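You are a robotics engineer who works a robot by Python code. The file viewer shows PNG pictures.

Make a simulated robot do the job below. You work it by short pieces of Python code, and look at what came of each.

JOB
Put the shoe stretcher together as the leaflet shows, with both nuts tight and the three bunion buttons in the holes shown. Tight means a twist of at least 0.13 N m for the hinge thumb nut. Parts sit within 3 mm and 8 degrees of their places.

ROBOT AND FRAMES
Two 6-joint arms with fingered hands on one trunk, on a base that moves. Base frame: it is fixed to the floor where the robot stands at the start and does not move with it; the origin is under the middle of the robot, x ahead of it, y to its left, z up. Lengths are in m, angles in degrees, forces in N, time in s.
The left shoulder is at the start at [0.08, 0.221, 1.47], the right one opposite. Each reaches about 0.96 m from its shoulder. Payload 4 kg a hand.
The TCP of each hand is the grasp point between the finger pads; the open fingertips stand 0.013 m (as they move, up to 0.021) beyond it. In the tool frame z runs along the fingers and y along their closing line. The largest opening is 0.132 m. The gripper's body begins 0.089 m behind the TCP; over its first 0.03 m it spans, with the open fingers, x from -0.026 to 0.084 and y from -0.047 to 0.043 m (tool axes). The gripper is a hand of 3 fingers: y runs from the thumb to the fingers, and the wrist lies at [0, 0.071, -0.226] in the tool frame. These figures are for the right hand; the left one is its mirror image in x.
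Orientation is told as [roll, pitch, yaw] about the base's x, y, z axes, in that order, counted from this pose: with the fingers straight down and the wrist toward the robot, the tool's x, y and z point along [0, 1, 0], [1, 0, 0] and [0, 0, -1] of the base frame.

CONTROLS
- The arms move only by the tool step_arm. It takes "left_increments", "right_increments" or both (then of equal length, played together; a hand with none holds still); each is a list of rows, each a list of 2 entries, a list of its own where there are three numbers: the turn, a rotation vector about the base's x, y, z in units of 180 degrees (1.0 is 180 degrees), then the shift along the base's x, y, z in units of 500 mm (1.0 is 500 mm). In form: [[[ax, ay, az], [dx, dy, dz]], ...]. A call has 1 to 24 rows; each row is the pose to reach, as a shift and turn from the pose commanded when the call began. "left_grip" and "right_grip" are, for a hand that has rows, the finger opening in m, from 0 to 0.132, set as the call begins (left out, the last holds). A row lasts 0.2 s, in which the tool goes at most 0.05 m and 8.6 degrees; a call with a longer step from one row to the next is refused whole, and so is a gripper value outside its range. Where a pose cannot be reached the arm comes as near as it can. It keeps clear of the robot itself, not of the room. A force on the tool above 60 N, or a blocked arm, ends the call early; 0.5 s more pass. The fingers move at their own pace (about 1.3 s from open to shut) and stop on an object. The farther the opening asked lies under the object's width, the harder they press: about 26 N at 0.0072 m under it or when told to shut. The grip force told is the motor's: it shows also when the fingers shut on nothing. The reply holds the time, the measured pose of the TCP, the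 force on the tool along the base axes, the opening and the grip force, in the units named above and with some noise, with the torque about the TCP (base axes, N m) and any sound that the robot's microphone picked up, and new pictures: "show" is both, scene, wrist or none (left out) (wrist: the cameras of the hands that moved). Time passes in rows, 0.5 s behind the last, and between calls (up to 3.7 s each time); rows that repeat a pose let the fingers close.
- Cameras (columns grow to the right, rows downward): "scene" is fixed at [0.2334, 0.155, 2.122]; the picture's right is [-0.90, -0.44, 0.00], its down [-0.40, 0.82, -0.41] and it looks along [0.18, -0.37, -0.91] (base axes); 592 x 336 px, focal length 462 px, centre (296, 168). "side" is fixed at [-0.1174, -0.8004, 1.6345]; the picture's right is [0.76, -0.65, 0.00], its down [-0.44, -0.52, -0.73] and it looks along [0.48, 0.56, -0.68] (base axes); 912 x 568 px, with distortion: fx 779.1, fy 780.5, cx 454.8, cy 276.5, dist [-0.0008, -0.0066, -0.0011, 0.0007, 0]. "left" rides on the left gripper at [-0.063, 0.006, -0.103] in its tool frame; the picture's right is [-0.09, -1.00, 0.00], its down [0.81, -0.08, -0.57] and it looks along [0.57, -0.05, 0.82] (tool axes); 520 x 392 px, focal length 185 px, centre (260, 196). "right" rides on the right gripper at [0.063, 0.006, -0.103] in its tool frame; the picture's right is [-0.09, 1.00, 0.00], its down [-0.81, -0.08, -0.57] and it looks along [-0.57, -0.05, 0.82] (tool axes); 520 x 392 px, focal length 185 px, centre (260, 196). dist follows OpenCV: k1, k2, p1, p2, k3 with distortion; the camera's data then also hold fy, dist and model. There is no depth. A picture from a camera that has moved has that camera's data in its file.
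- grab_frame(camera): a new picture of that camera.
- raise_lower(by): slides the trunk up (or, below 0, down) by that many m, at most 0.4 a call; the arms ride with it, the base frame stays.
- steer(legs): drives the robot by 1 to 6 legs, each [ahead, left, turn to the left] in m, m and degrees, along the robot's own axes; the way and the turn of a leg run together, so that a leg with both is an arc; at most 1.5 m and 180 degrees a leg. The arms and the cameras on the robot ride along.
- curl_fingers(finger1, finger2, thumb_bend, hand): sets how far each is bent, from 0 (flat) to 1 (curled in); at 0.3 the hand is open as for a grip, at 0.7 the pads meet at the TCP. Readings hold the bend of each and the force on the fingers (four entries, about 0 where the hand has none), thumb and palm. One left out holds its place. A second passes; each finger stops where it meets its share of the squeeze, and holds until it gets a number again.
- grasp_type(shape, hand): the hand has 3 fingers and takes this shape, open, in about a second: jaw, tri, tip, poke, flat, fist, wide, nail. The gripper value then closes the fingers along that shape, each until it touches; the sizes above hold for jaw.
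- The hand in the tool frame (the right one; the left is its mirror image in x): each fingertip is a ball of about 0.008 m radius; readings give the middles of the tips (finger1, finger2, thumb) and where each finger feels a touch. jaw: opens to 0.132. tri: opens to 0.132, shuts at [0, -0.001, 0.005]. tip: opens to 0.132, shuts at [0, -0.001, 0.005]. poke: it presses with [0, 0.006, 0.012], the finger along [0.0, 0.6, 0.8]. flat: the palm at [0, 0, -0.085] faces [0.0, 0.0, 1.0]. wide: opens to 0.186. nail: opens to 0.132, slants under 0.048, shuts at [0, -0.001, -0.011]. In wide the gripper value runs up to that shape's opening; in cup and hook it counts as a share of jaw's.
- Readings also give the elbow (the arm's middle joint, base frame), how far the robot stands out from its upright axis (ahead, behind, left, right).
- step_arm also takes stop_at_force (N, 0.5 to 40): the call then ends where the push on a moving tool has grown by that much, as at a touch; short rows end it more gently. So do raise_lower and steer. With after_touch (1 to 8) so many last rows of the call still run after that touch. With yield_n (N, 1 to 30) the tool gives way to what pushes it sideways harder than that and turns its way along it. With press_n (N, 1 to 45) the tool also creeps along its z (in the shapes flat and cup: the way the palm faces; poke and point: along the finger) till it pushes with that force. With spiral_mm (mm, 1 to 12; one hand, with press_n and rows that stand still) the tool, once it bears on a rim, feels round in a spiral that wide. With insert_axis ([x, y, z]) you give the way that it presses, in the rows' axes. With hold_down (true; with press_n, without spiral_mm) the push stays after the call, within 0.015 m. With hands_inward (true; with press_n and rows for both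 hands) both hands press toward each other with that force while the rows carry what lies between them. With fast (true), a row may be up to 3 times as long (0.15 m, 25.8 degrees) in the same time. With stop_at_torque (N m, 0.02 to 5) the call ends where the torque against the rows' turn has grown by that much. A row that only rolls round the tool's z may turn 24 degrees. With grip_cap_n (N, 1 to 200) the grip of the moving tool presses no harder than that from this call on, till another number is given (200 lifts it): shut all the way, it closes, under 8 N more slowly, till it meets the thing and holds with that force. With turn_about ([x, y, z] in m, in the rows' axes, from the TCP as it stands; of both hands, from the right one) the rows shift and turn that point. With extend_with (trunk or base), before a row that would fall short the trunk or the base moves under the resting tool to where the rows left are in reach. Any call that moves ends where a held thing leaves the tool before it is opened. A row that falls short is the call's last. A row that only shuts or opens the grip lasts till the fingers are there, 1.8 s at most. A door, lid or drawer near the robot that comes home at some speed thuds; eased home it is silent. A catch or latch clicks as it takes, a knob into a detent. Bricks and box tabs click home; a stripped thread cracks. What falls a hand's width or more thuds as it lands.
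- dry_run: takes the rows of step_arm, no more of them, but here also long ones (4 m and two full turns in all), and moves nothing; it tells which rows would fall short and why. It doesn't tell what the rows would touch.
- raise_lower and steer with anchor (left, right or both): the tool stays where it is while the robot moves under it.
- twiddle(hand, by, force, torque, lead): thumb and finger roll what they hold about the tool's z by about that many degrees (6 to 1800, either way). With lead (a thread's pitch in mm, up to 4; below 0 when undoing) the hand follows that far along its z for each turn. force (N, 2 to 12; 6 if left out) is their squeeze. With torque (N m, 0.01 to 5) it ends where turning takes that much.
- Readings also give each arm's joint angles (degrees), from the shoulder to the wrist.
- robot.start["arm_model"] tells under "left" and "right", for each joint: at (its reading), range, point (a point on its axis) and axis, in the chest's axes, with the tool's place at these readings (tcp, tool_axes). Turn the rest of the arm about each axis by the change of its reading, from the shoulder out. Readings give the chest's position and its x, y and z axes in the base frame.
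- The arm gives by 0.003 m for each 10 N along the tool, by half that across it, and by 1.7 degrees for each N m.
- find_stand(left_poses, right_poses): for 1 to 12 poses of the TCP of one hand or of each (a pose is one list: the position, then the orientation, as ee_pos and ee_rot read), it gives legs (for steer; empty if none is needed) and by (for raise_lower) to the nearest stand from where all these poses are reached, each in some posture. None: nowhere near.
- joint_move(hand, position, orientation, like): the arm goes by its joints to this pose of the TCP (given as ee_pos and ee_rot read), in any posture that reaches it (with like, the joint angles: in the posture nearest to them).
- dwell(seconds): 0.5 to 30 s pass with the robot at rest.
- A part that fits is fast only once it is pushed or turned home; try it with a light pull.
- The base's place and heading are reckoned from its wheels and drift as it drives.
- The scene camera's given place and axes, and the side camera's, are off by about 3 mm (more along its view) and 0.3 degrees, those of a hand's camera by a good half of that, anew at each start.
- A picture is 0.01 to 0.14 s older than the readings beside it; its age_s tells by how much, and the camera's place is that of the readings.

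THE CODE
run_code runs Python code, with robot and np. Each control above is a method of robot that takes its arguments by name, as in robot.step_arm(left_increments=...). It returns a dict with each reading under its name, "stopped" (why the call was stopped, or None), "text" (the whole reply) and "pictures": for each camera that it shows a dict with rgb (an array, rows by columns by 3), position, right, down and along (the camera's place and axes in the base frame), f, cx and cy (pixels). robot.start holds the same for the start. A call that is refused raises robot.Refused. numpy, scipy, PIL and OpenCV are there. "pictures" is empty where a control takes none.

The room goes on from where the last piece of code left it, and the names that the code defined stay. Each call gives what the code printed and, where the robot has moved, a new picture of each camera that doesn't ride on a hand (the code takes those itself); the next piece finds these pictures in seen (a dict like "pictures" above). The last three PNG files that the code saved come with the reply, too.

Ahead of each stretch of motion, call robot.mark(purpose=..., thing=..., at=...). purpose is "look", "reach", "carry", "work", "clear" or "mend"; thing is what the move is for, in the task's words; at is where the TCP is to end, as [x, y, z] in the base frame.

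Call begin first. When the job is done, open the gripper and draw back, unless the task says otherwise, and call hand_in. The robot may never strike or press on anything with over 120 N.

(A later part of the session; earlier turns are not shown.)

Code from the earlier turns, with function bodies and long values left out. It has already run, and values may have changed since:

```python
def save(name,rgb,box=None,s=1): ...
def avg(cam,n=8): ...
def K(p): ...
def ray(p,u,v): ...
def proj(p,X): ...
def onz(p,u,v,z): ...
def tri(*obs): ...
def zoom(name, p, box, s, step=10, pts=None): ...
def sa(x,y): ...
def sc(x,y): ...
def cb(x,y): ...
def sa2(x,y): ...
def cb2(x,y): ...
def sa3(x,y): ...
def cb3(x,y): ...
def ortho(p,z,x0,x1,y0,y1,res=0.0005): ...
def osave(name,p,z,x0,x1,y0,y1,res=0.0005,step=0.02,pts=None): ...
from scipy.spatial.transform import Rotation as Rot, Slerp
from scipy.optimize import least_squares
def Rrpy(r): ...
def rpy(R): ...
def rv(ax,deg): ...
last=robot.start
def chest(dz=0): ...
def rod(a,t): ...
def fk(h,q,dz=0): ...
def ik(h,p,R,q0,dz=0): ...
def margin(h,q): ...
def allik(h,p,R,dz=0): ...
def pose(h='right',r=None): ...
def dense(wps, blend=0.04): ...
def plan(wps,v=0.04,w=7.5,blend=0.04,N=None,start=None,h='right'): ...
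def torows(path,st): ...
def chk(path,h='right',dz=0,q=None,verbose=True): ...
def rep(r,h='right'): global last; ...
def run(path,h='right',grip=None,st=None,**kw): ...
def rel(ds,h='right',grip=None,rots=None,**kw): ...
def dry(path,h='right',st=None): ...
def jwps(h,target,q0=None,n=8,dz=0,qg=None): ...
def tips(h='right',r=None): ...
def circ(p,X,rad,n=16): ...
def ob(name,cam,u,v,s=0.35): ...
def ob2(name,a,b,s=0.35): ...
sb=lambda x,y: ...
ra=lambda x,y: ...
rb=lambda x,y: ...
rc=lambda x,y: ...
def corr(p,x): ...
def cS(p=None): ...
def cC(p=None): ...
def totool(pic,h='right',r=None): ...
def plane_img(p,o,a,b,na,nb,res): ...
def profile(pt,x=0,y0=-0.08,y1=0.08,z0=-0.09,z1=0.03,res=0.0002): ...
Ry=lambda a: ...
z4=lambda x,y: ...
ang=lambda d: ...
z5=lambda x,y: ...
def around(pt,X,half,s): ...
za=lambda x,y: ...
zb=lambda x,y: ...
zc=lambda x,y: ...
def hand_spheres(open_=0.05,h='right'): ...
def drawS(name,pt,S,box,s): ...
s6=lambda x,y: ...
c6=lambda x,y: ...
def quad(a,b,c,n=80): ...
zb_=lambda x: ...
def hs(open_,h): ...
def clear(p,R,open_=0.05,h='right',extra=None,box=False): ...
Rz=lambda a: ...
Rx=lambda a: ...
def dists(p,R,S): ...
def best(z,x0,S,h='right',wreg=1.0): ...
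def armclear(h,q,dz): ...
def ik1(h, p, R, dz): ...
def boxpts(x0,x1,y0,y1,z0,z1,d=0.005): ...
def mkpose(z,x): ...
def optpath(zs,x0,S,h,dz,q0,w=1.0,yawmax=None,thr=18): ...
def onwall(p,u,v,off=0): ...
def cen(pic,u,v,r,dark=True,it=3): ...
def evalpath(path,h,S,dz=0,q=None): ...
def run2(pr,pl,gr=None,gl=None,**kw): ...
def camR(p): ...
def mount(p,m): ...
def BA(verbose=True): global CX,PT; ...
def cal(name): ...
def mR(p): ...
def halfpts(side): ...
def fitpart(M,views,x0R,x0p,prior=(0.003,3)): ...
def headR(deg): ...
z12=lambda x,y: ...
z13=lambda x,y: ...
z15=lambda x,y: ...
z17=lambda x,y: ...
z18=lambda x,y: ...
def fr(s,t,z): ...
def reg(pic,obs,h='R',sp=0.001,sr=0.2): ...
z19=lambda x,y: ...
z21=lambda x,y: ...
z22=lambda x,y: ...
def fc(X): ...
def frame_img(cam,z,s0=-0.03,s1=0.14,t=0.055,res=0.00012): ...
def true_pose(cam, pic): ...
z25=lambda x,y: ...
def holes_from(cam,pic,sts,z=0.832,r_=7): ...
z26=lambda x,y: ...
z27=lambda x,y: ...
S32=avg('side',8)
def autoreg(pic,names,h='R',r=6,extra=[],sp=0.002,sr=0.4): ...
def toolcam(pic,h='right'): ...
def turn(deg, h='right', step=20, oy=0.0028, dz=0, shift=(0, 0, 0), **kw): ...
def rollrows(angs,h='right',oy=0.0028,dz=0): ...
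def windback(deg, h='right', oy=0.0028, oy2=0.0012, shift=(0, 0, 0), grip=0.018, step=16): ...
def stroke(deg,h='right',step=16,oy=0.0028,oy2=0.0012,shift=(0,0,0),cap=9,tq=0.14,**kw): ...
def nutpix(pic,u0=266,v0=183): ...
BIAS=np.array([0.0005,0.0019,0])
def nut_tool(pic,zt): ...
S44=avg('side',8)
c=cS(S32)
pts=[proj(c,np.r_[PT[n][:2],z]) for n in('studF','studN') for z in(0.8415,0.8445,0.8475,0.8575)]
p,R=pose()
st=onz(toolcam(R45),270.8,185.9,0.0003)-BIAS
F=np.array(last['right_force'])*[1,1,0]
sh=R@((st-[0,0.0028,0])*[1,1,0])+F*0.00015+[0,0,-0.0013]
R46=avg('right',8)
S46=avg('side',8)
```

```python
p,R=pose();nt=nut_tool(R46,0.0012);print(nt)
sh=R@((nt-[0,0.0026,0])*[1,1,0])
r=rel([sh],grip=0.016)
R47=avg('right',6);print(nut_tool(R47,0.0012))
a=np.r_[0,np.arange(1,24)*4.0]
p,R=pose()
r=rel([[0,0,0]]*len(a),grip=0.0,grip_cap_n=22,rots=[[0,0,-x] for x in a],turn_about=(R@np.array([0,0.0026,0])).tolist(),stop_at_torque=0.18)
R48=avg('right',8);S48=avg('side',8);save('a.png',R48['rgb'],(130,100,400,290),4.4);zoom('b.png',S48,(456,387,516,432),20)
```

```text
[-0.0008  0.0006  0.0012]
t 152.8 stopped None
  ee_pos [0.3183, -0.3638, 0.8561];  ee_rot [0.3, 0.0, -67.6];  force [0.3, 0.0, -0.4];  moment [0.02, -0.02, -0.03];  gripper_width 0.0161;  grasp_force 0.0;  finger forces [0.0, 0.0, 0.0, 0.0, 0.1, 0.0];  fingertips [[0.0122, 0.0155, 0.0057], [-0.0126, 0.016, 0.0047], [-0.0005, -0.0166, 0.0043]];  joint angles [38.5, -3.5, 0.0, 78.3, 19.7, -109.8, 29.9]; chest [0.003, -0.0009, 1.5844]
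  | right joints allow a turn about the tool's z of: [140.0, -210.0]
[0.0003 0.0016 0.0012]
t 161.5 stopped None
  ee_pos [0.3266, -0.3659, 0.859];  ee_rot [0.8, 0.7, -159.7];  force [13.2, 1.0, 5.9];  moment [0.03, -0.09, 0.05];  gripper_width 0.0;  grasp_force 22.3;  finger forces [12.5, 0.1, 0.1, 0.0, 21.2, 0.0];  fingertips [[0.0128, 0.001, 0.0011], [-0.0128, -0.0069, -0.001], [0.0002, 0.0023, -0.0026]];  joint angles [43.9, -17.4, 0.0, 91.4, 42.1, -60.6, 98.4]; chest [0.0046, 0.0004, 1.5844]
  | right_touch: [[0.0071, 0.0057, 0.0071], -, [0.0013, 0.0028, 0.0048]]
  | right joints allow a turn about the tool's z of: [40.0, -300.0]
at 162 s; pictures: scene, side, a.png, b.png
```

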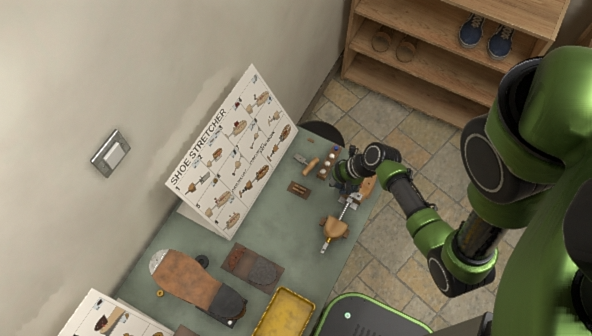

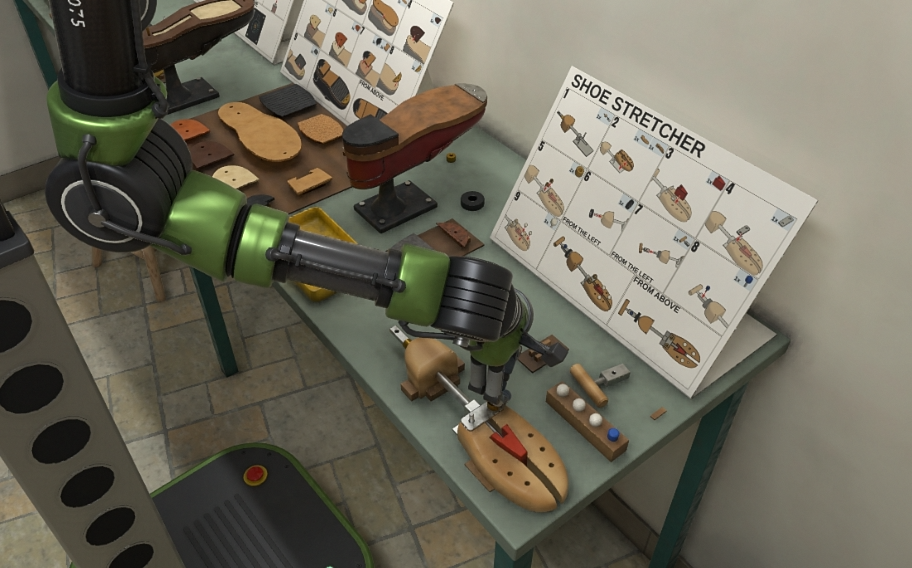

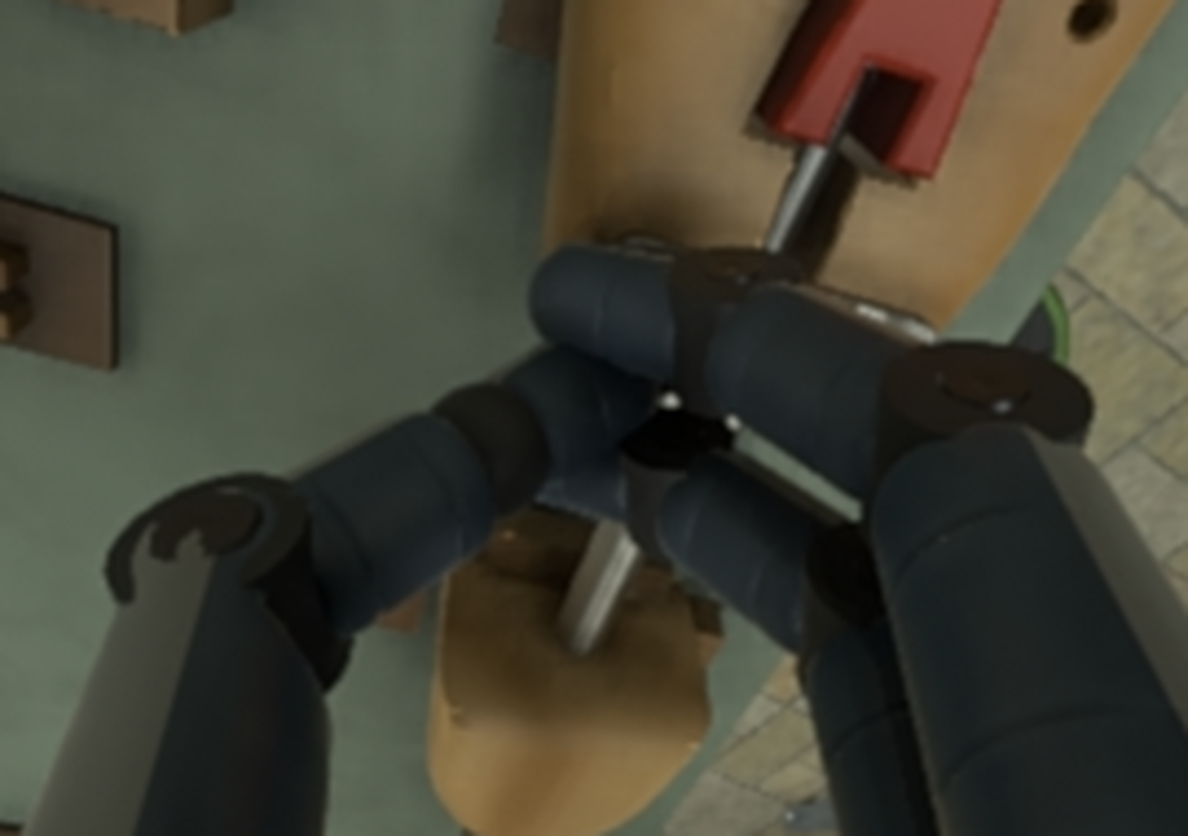

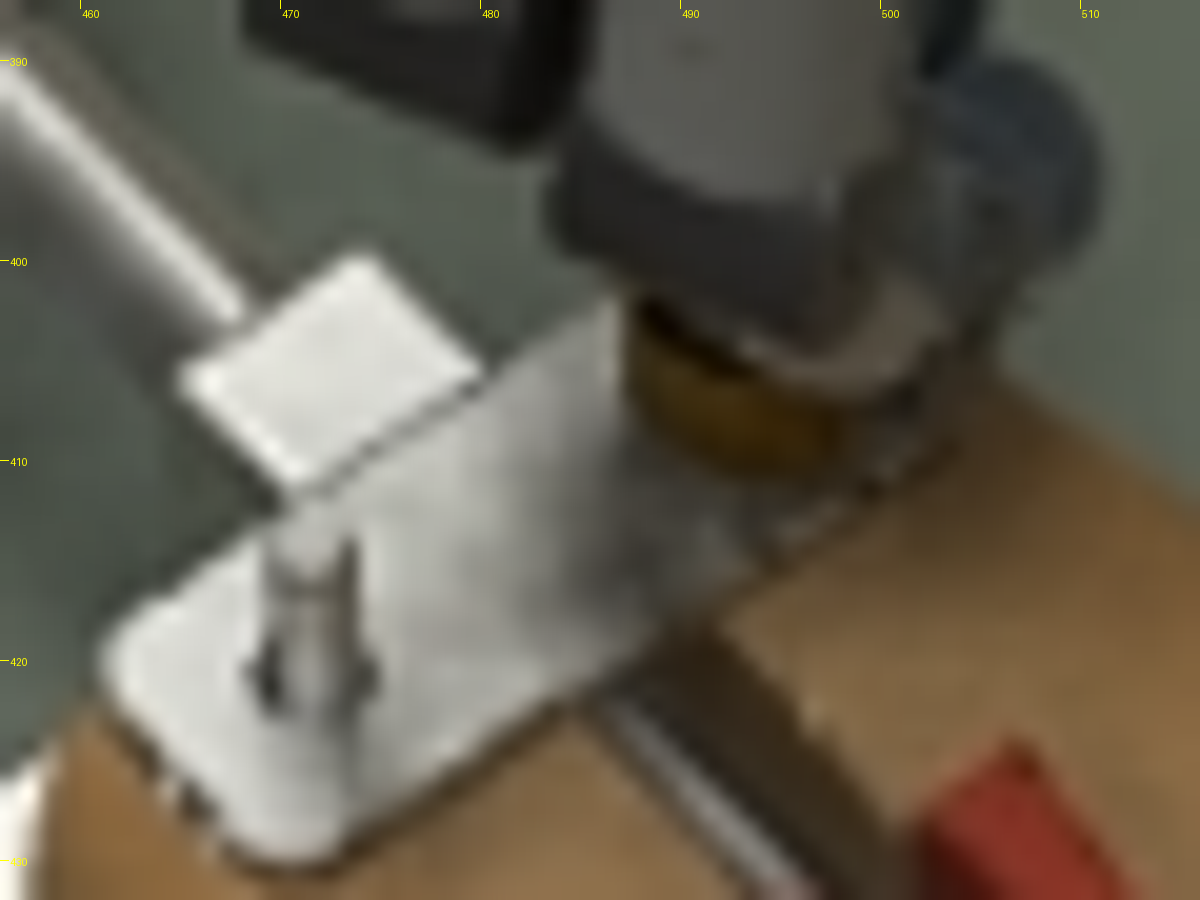

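```python
robot.mark(purpose='mend',thing='first hinge thumb nut',at=[0.320,-0.369,0.856])
r=rel([[0,0,0]],grip=0.024)
R49=avg('right',8);S49=avg('side',8);save('a.png',R49['rgb'],(130,60,400,250),4.4);zoom('b.png',S49,(456,387,516,432),20)
try: print(nutpix(R49,270,182))
except Exception as e: print(e)
```

```text
t 164.0 stopped None
  ee_pos [0.3363, -0.3619, 0.8632];  ee_rot [0.8, 1.3, -160.0];  force [22.5, 12.5, 9.5];  moment [0.03, -0.08, -0.09];  gripper_width 0.0225;  grasp_force 0.0;  finger forces [16.3, 14.6, 0.0, 0.1, 0.0, 0.0];  fingertips [[0.0134, 0.0115, 0.0028], [-0.0116, 0.0156, 0.0035], [-0.0004, -0.0214, 0.004]];  joint angles [42.8, -17.3, 0.0, 91.9, 42.5, -59.9, 99.7]; chest [0.0061, 0.0047, 1.5839]
  | left_mean force: [0.19, -0.04, 0.0]
  | right_mean force: [11.29, 6.57, 3.89]
  | right_touch: [[0.0074, 0.0166, 0.0073], [-0.0072, 0.0204, 0.0075], -]
  | right joints allow a turn about the tool's z of: [40.0, -300.0]
max() iterable argument is empty
at 164 s; pictures: scene, side, a.png, b.png
```

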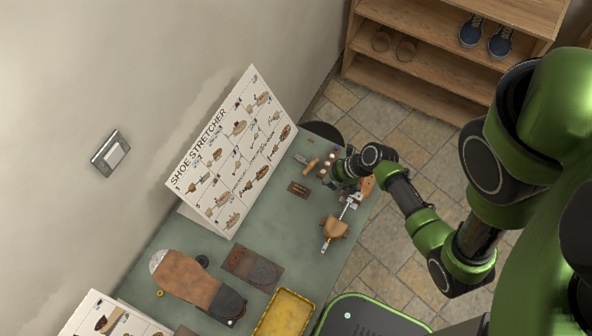

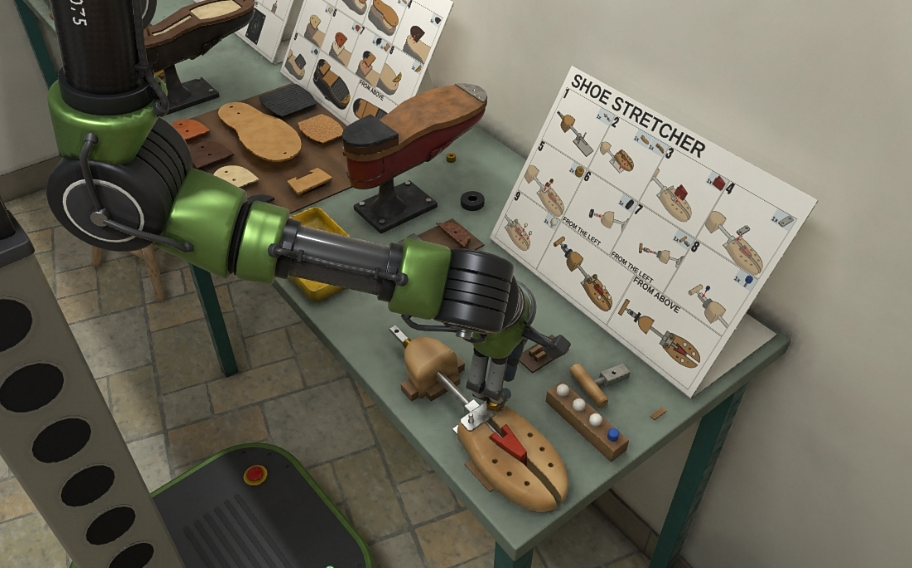

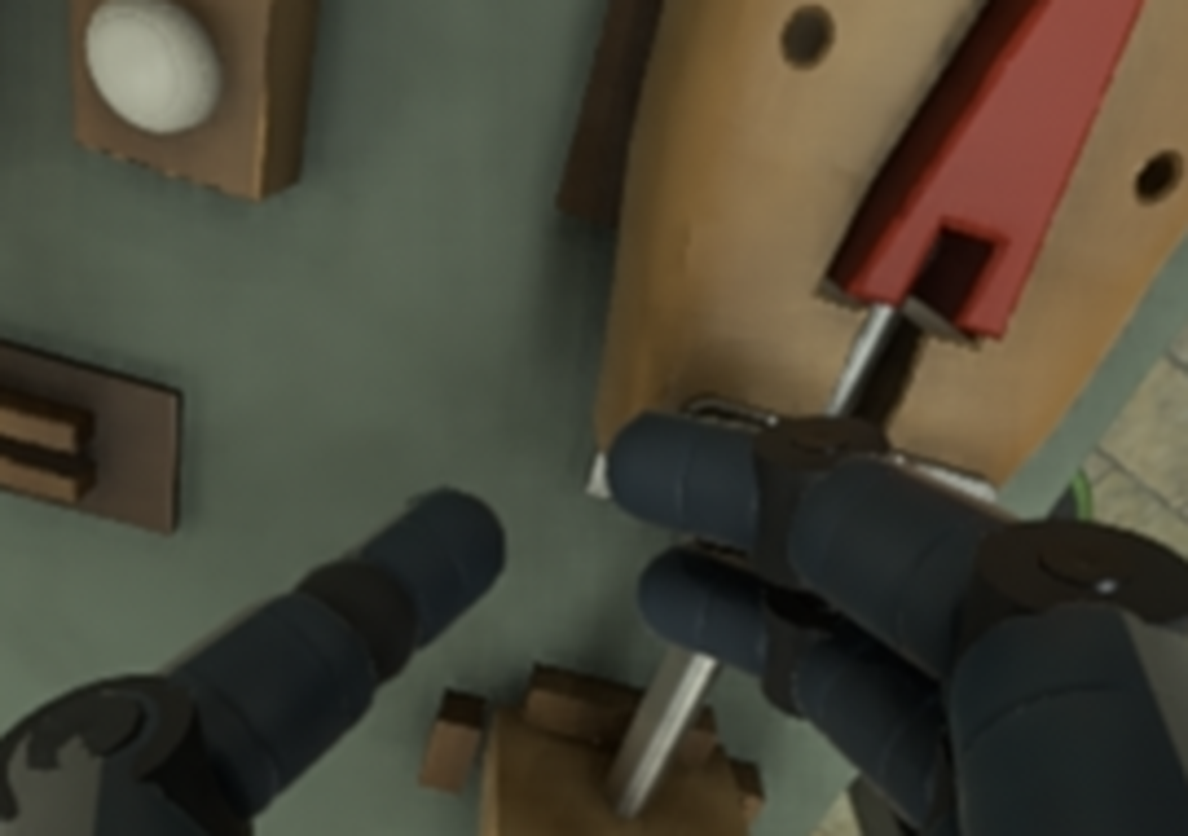

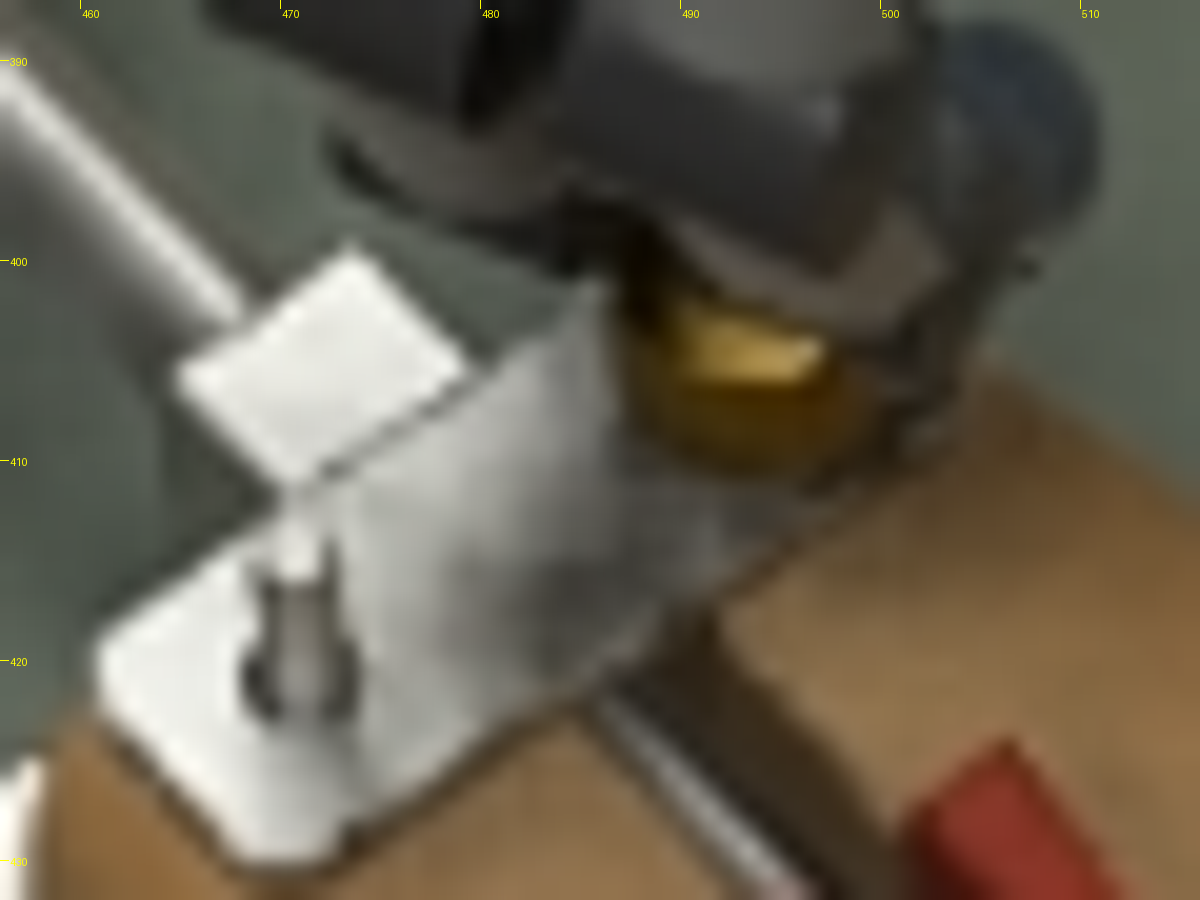

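```python
r=rel([[0.005,0.002,0.003],[0.009,0.0035,0.007],[0.011,0.004,0.012],[0.011,0.004,0.016],[0.010,0.004,0.018]])
R50=avg('right',8);S50=avg('side',8);save('a.png',R50['rgb'],(100,10,440,250),3.6);zoom('b.png',S50,(456,387,516,432),20)
```

```text
t 165.6 stopped None
  ee_pos [0.3363, -0.3574, 0.8775];  ee_rot [0.5, 0.9, -160.0];  force [16.5, 15.0, 6.8];  moment [0.04, -0.04, -0.13];  gripper_width 0.0264;  grasp_force 0.0;  finger forces [18.8, 7.4, 0.1, 0.1, 0.0, 0.0];  fingertips [[0.0119, 0.0237, 0.0061], [-0.012, 0.028, 0.0071], [-0.0004, -0.0214, 0.004]];  joint angles [41.5, -18.1, 0.0, 95.0, 40.9, -61.3, 103.2]; chest [0.0049, 0.0039, 1.5852]
  | right_touch: [[0.0072, 0.0288, 0.0096], [-0.0057, 0.0327, 0.0122], -]
  | right joints allow a turn about the tool's z of: [40.0, -100.0]
at 166 s; pictures: scene, side, a.png, b.png
```

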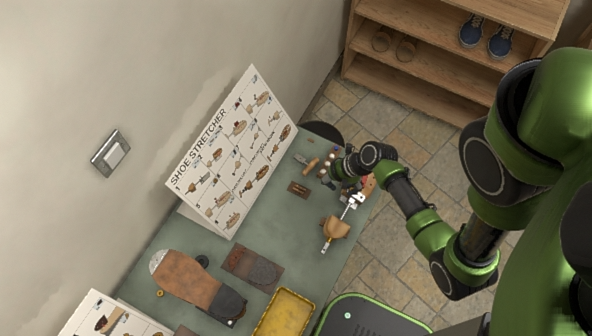

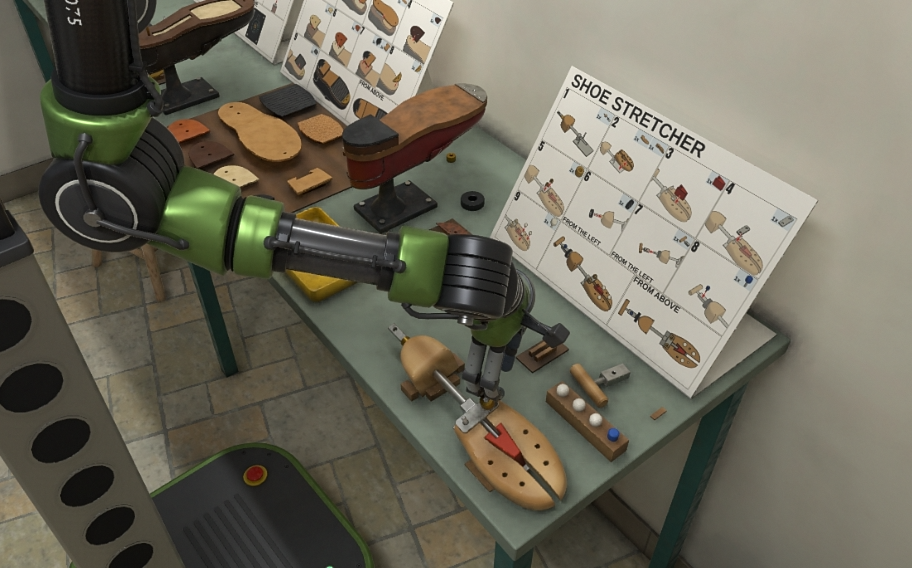

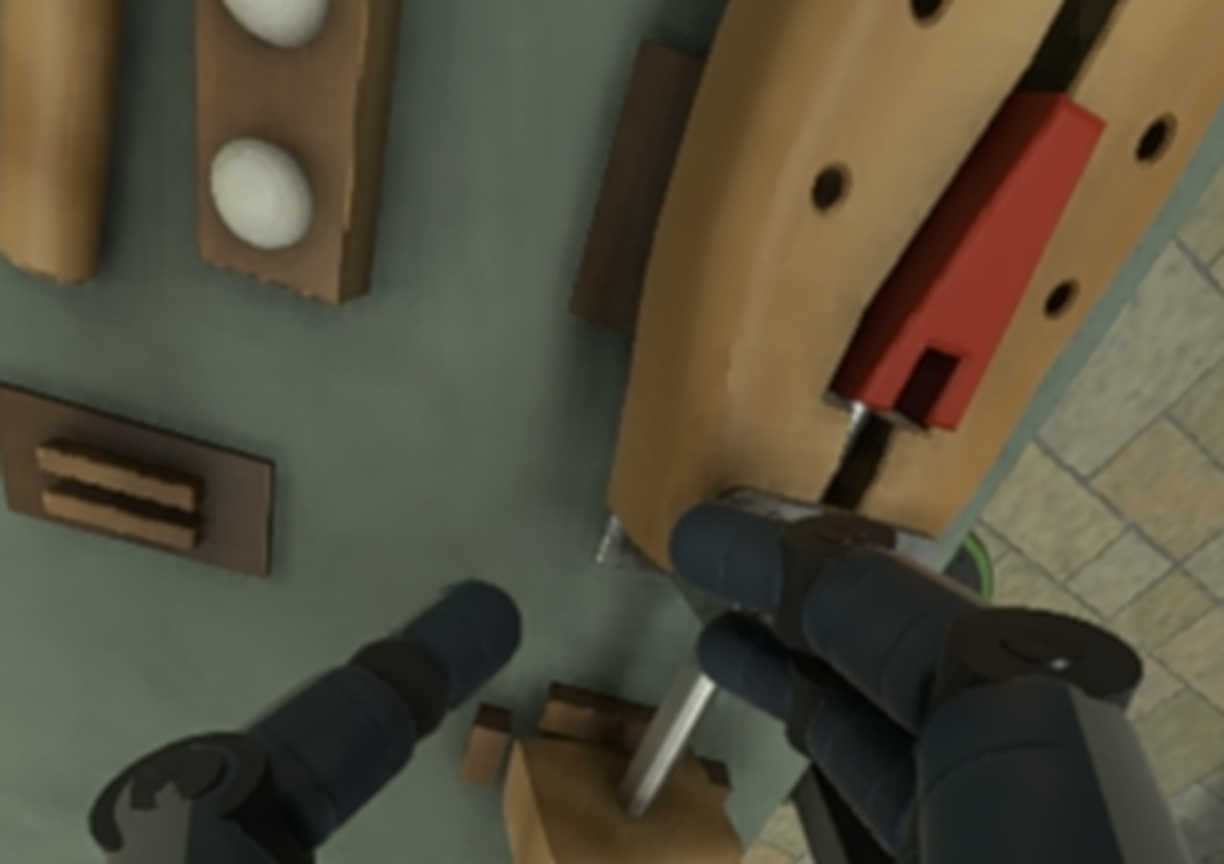

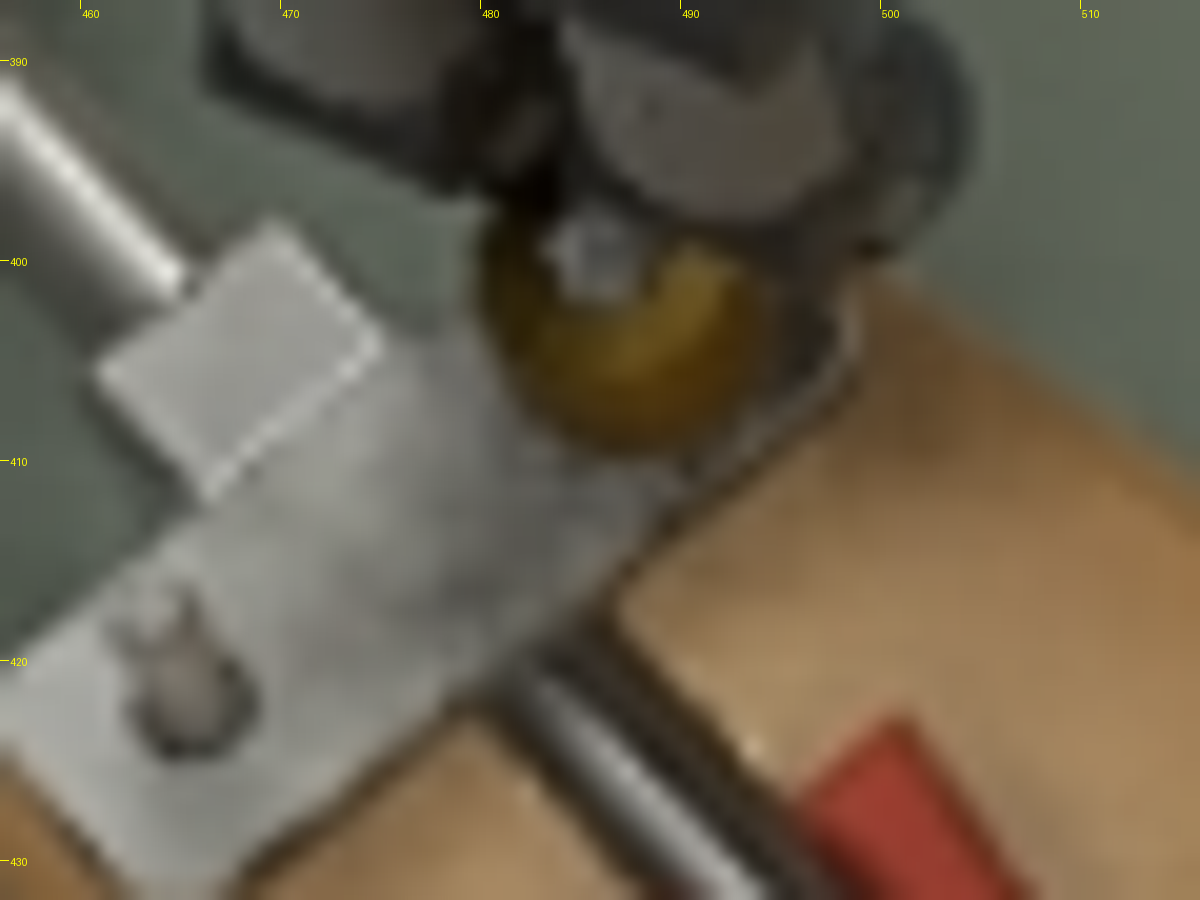

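```python
d=np.array([0.85,0.45,-0.15])
r=rel([d*s for s in np.arange(1,10)*0.002],stop_at_force=12)
R51=avg('right',8);S51=avg('side',8);save('a.png',R51['rgb'],(100,10,440,250),3.6);zoom('b.png',S51,(376,310,586,520),5)
```

```text
t 167.8 stopped None
  ee_pos [0.3453, -0.3527, 0.8712];  ee_rot [0.7, 0.1, -159.8];  force [-0.7, -0.2, -1.5];  moment [0.0, 0.0, -0.03];  gripper_width 0.0239;  grasp_force 0.1;  finger forces [0.1, 0.1, 0.0, 0.1, 0.1, 0.1];  fingertips [[0.0124, 0.0202, 0.0062], [-0.0127, 0.0196, 0.0051], [-0.0004, -0.0214, 0.004]];  joint angles [38.0, -17.0, 0.0, 93.2, 39.5, -58.8, 105.7]; chest [0.0021, -0.0001, 1.5843]
  | right joints allow a turn about the tool's z of: [40.0, -110.0]
at 168 s; pictures: scene, side, a.png, b.png
```

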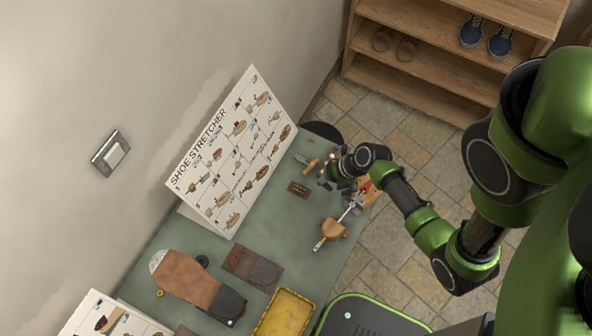

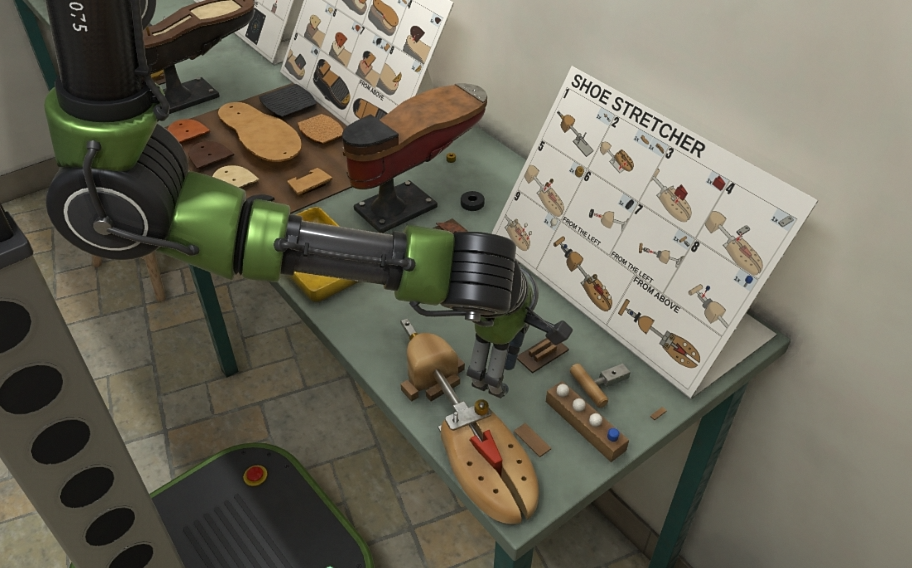

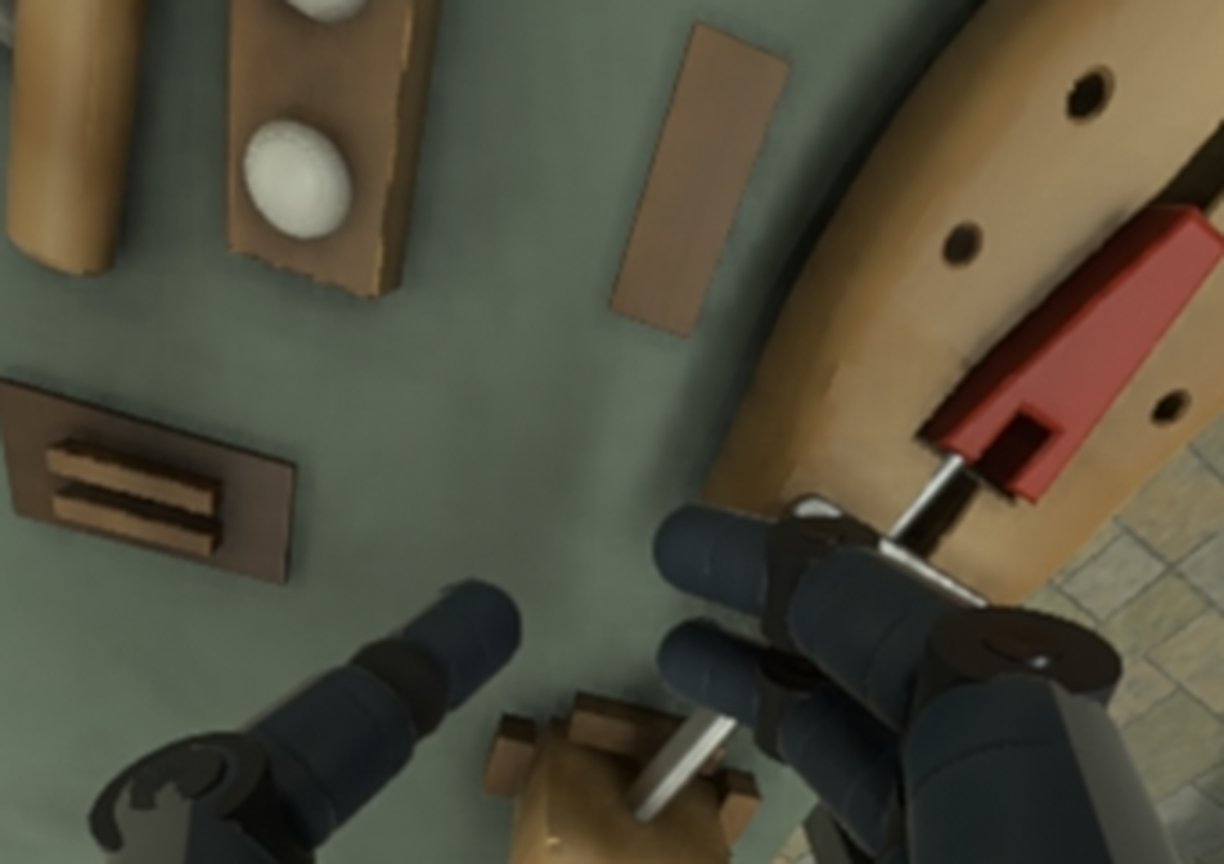

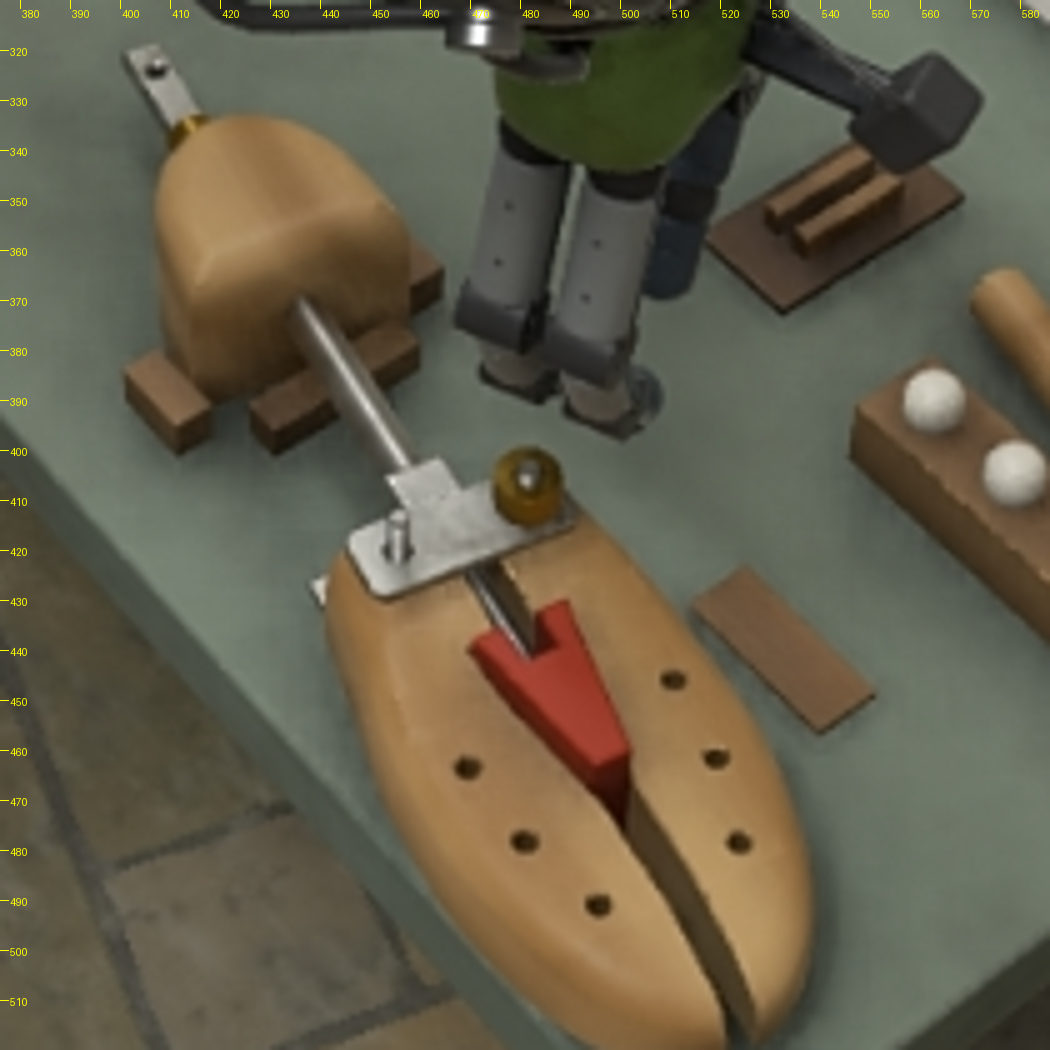

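```python
C51=avg('scene',12);S51=avg('side',16)
PT0={k:np.array(v) for k,v in PT.items()}
PT0['tang']=np.array([0.3116,-0.179,0.831]);PT0['studF'][2]=0.8572;PT0['studN'][2]=0.8572
c=cS(S51)
obs=[('hA1',cen(S51,469.5,463.5,5)),('hA2',cen(S51,481,478,5)),('hA3',cen(S51,495.5,491,5)),('hB1',cen(S51,510.5,446,5)),('hB2',cen(S51,519.3,461.5,5)),('hB3',cen(S51,524,478.5,5)),('tang',(407.2,323.6)),('studF',(481.5,404.7)),('studN',(455.8,412.7))]
def fitframe(views,x0=None,free=(0,1,2,3,4,5),ref=None,verbose=True):
    ref=ref or PT0
    piv=np.array([0.3032,-0.3704,0.805])
    def T(x): 
        R=Rot.from_euler('xyz',x[3:],degrees=True).as_matrix();return lambda X:(np.array(X)-piv)@R.T+piv+x[:3]*1e-3
    def full(y): x=np.zeros(6);x[list(free)]=y;return x
    def f(y):
        x=full(y);t=T(x);return np.concatenate([(proj(cam,t(ref[n]))-uv)/sg for cam,ob_,sg in views for n,uv in ob_]+[x[[2,3,4]]/[3,2,3]])
    s=least_squares(f,np.zeros(len(free)));x=full(s.x)
    if verbose: print('pose mm/deg',x.round(2),'res',s.fun[:-3].round(1))
    return x,T(x)
x,T=fitframe([(c,obs,0.4)])
print({n:T(PT0[n]).round(4) for n in('studF','studN','post','tang','pl_nh','pl_fh','pl_nt','pl_ft')})
osave('a.png',c,0.803,0.19,0.45,-0.56,-0.13,res=0.0004)
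save('b.png',C51['rgb'],(290,130,410,270),8)
save('c.png',R51['rgb'],None,2.4)
```

```text
pose mm/deg [-18.04   9.97  -1.83  -0.67   0.65 -11.42] res [-0.1 -0.2 -0.6 -0.  -0.4  0.1  0.3  0.  -0.5  0.1  0.   0.7 -0.5  0.4  1.3 -3.5  0.5  2.2]
{'studF': array([ 0.3035, -0.3643,  0.8552]), 'studN': array([ 0.2683, -0.3556,  0.8556]), 'post': array([ 0.2905, -0.3391,  0.8342]), 'tang': array([ 0.3316, -0.1742,  0.8268]), 'pl_nh': array([ 0.2636, -0.3262,  0.8025]), 'pl_fh': array([ 0.3201, -0.3404,  0.8014]), 'pl_nt': array([ 0.2378, -0.4329,  0.8019]), 'pl_ft': array([ 0.2935, -0.4468,  0.8026])}
at 168 s; pictures: a.png, b.png, c.png
```

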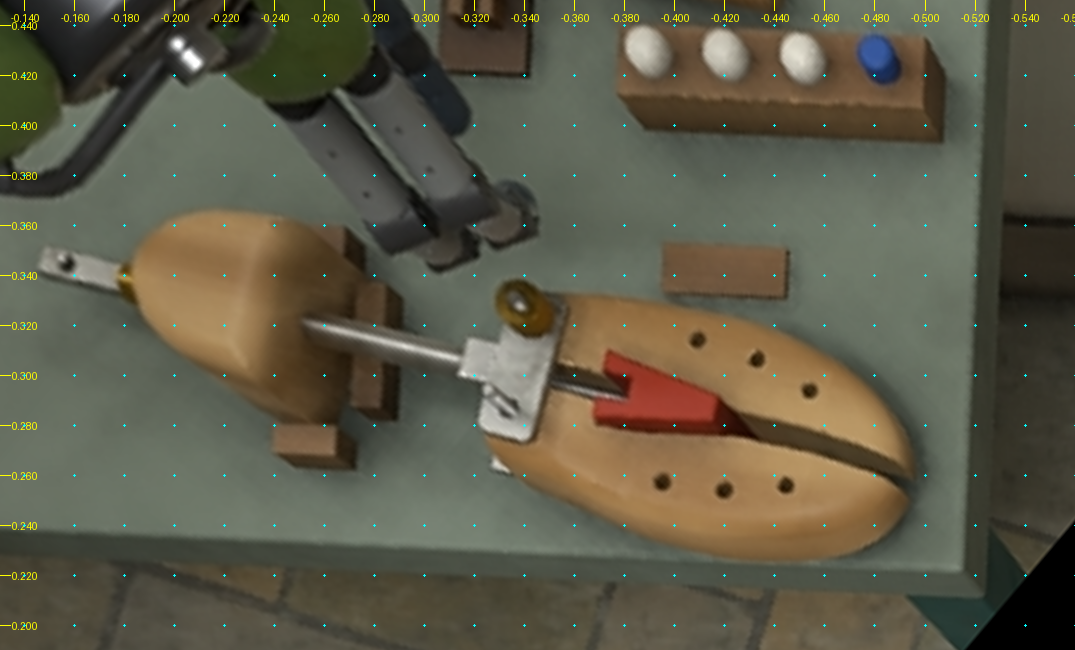

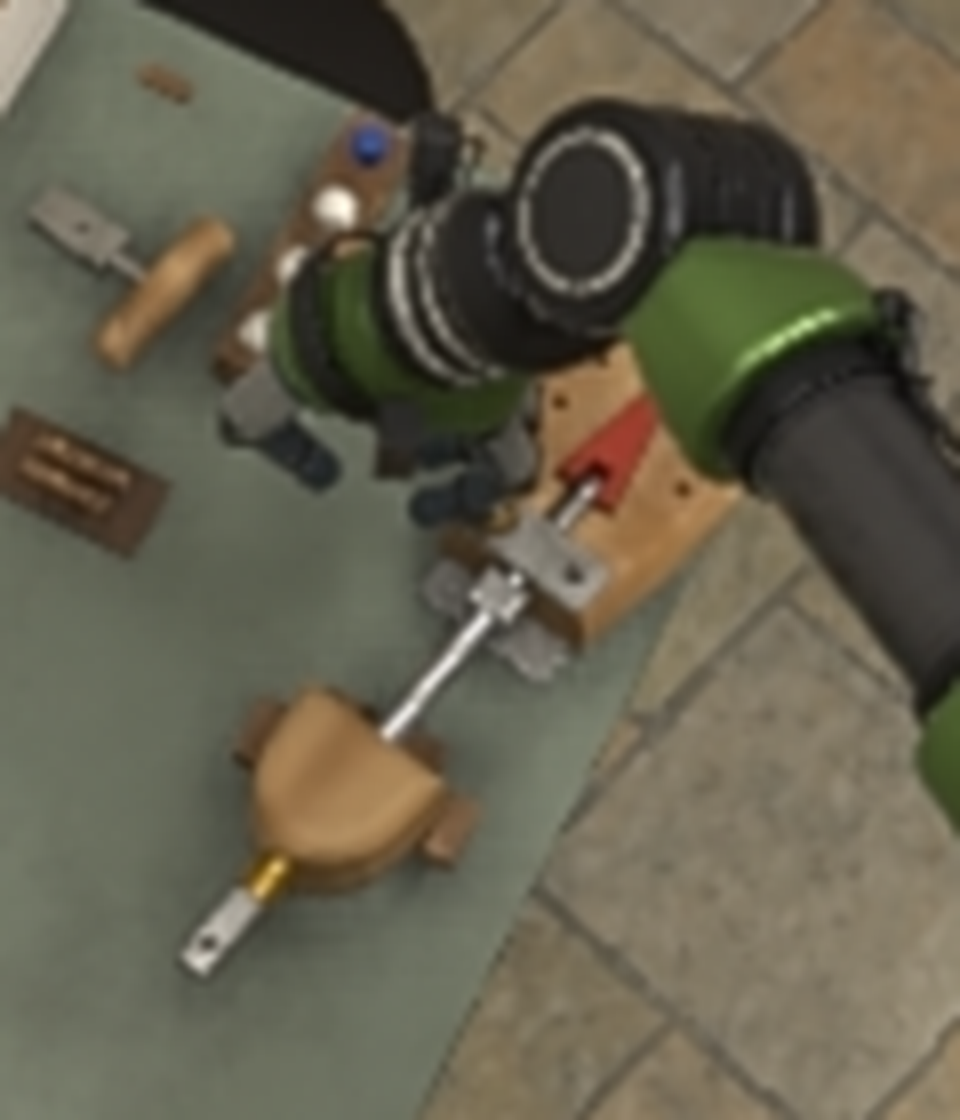

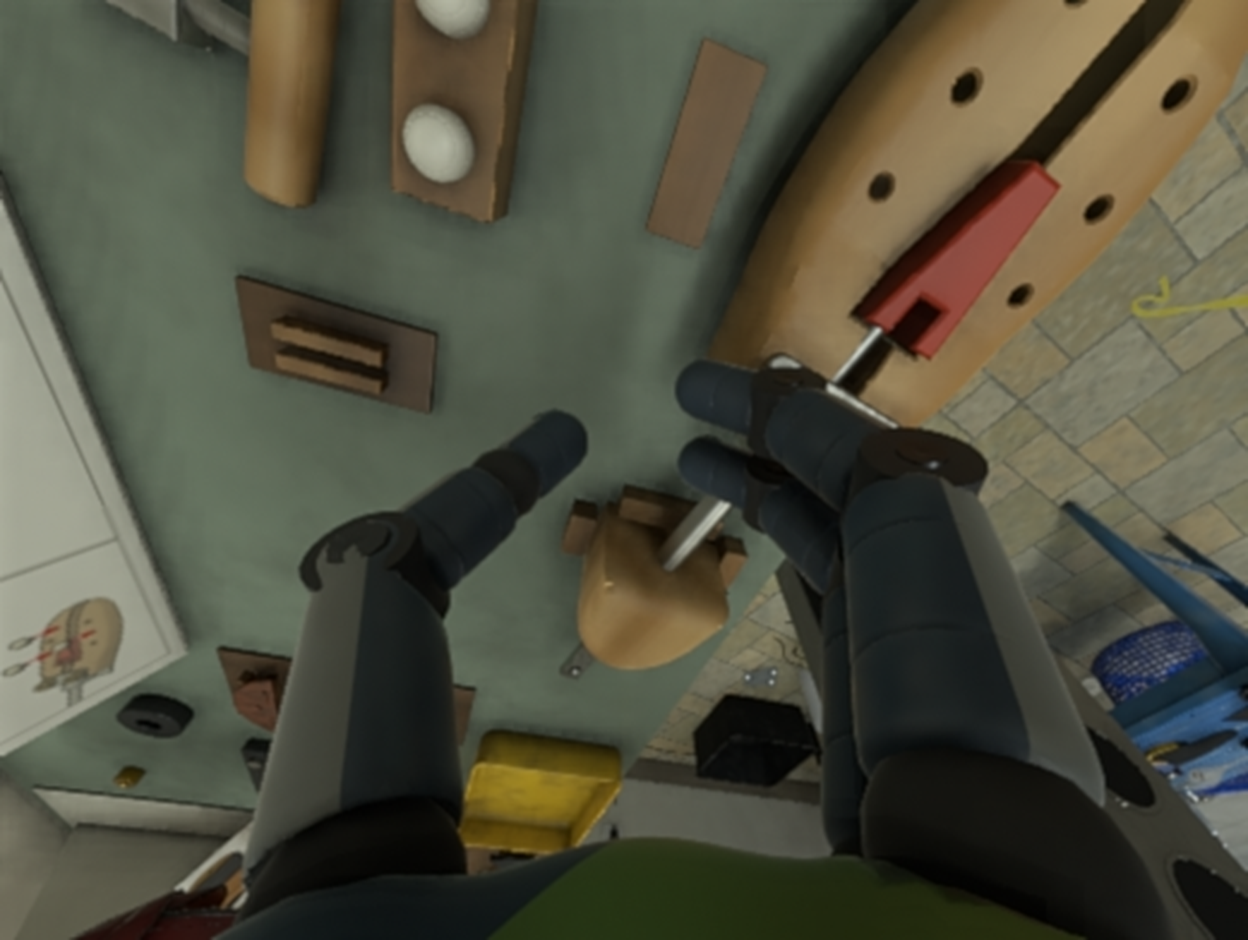

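```python
pts=[proj(c,T(np.r_[PT0[n][:2],z])) for n in('studF','studN') for z in(0.8425,0.8572)]
zoom('a.png',S51,(440,390,500,435),20,pts=pts)
zoom('b.png',C51,(335,183,375,218),26,pts=[proj(cC(C51),T(np.r_[PT0[n][:2],z])) for n in('studF','studN') for z in(0.8425,0.8572)])
```

```text
at 168 s; pictures: a.png, b.png
```

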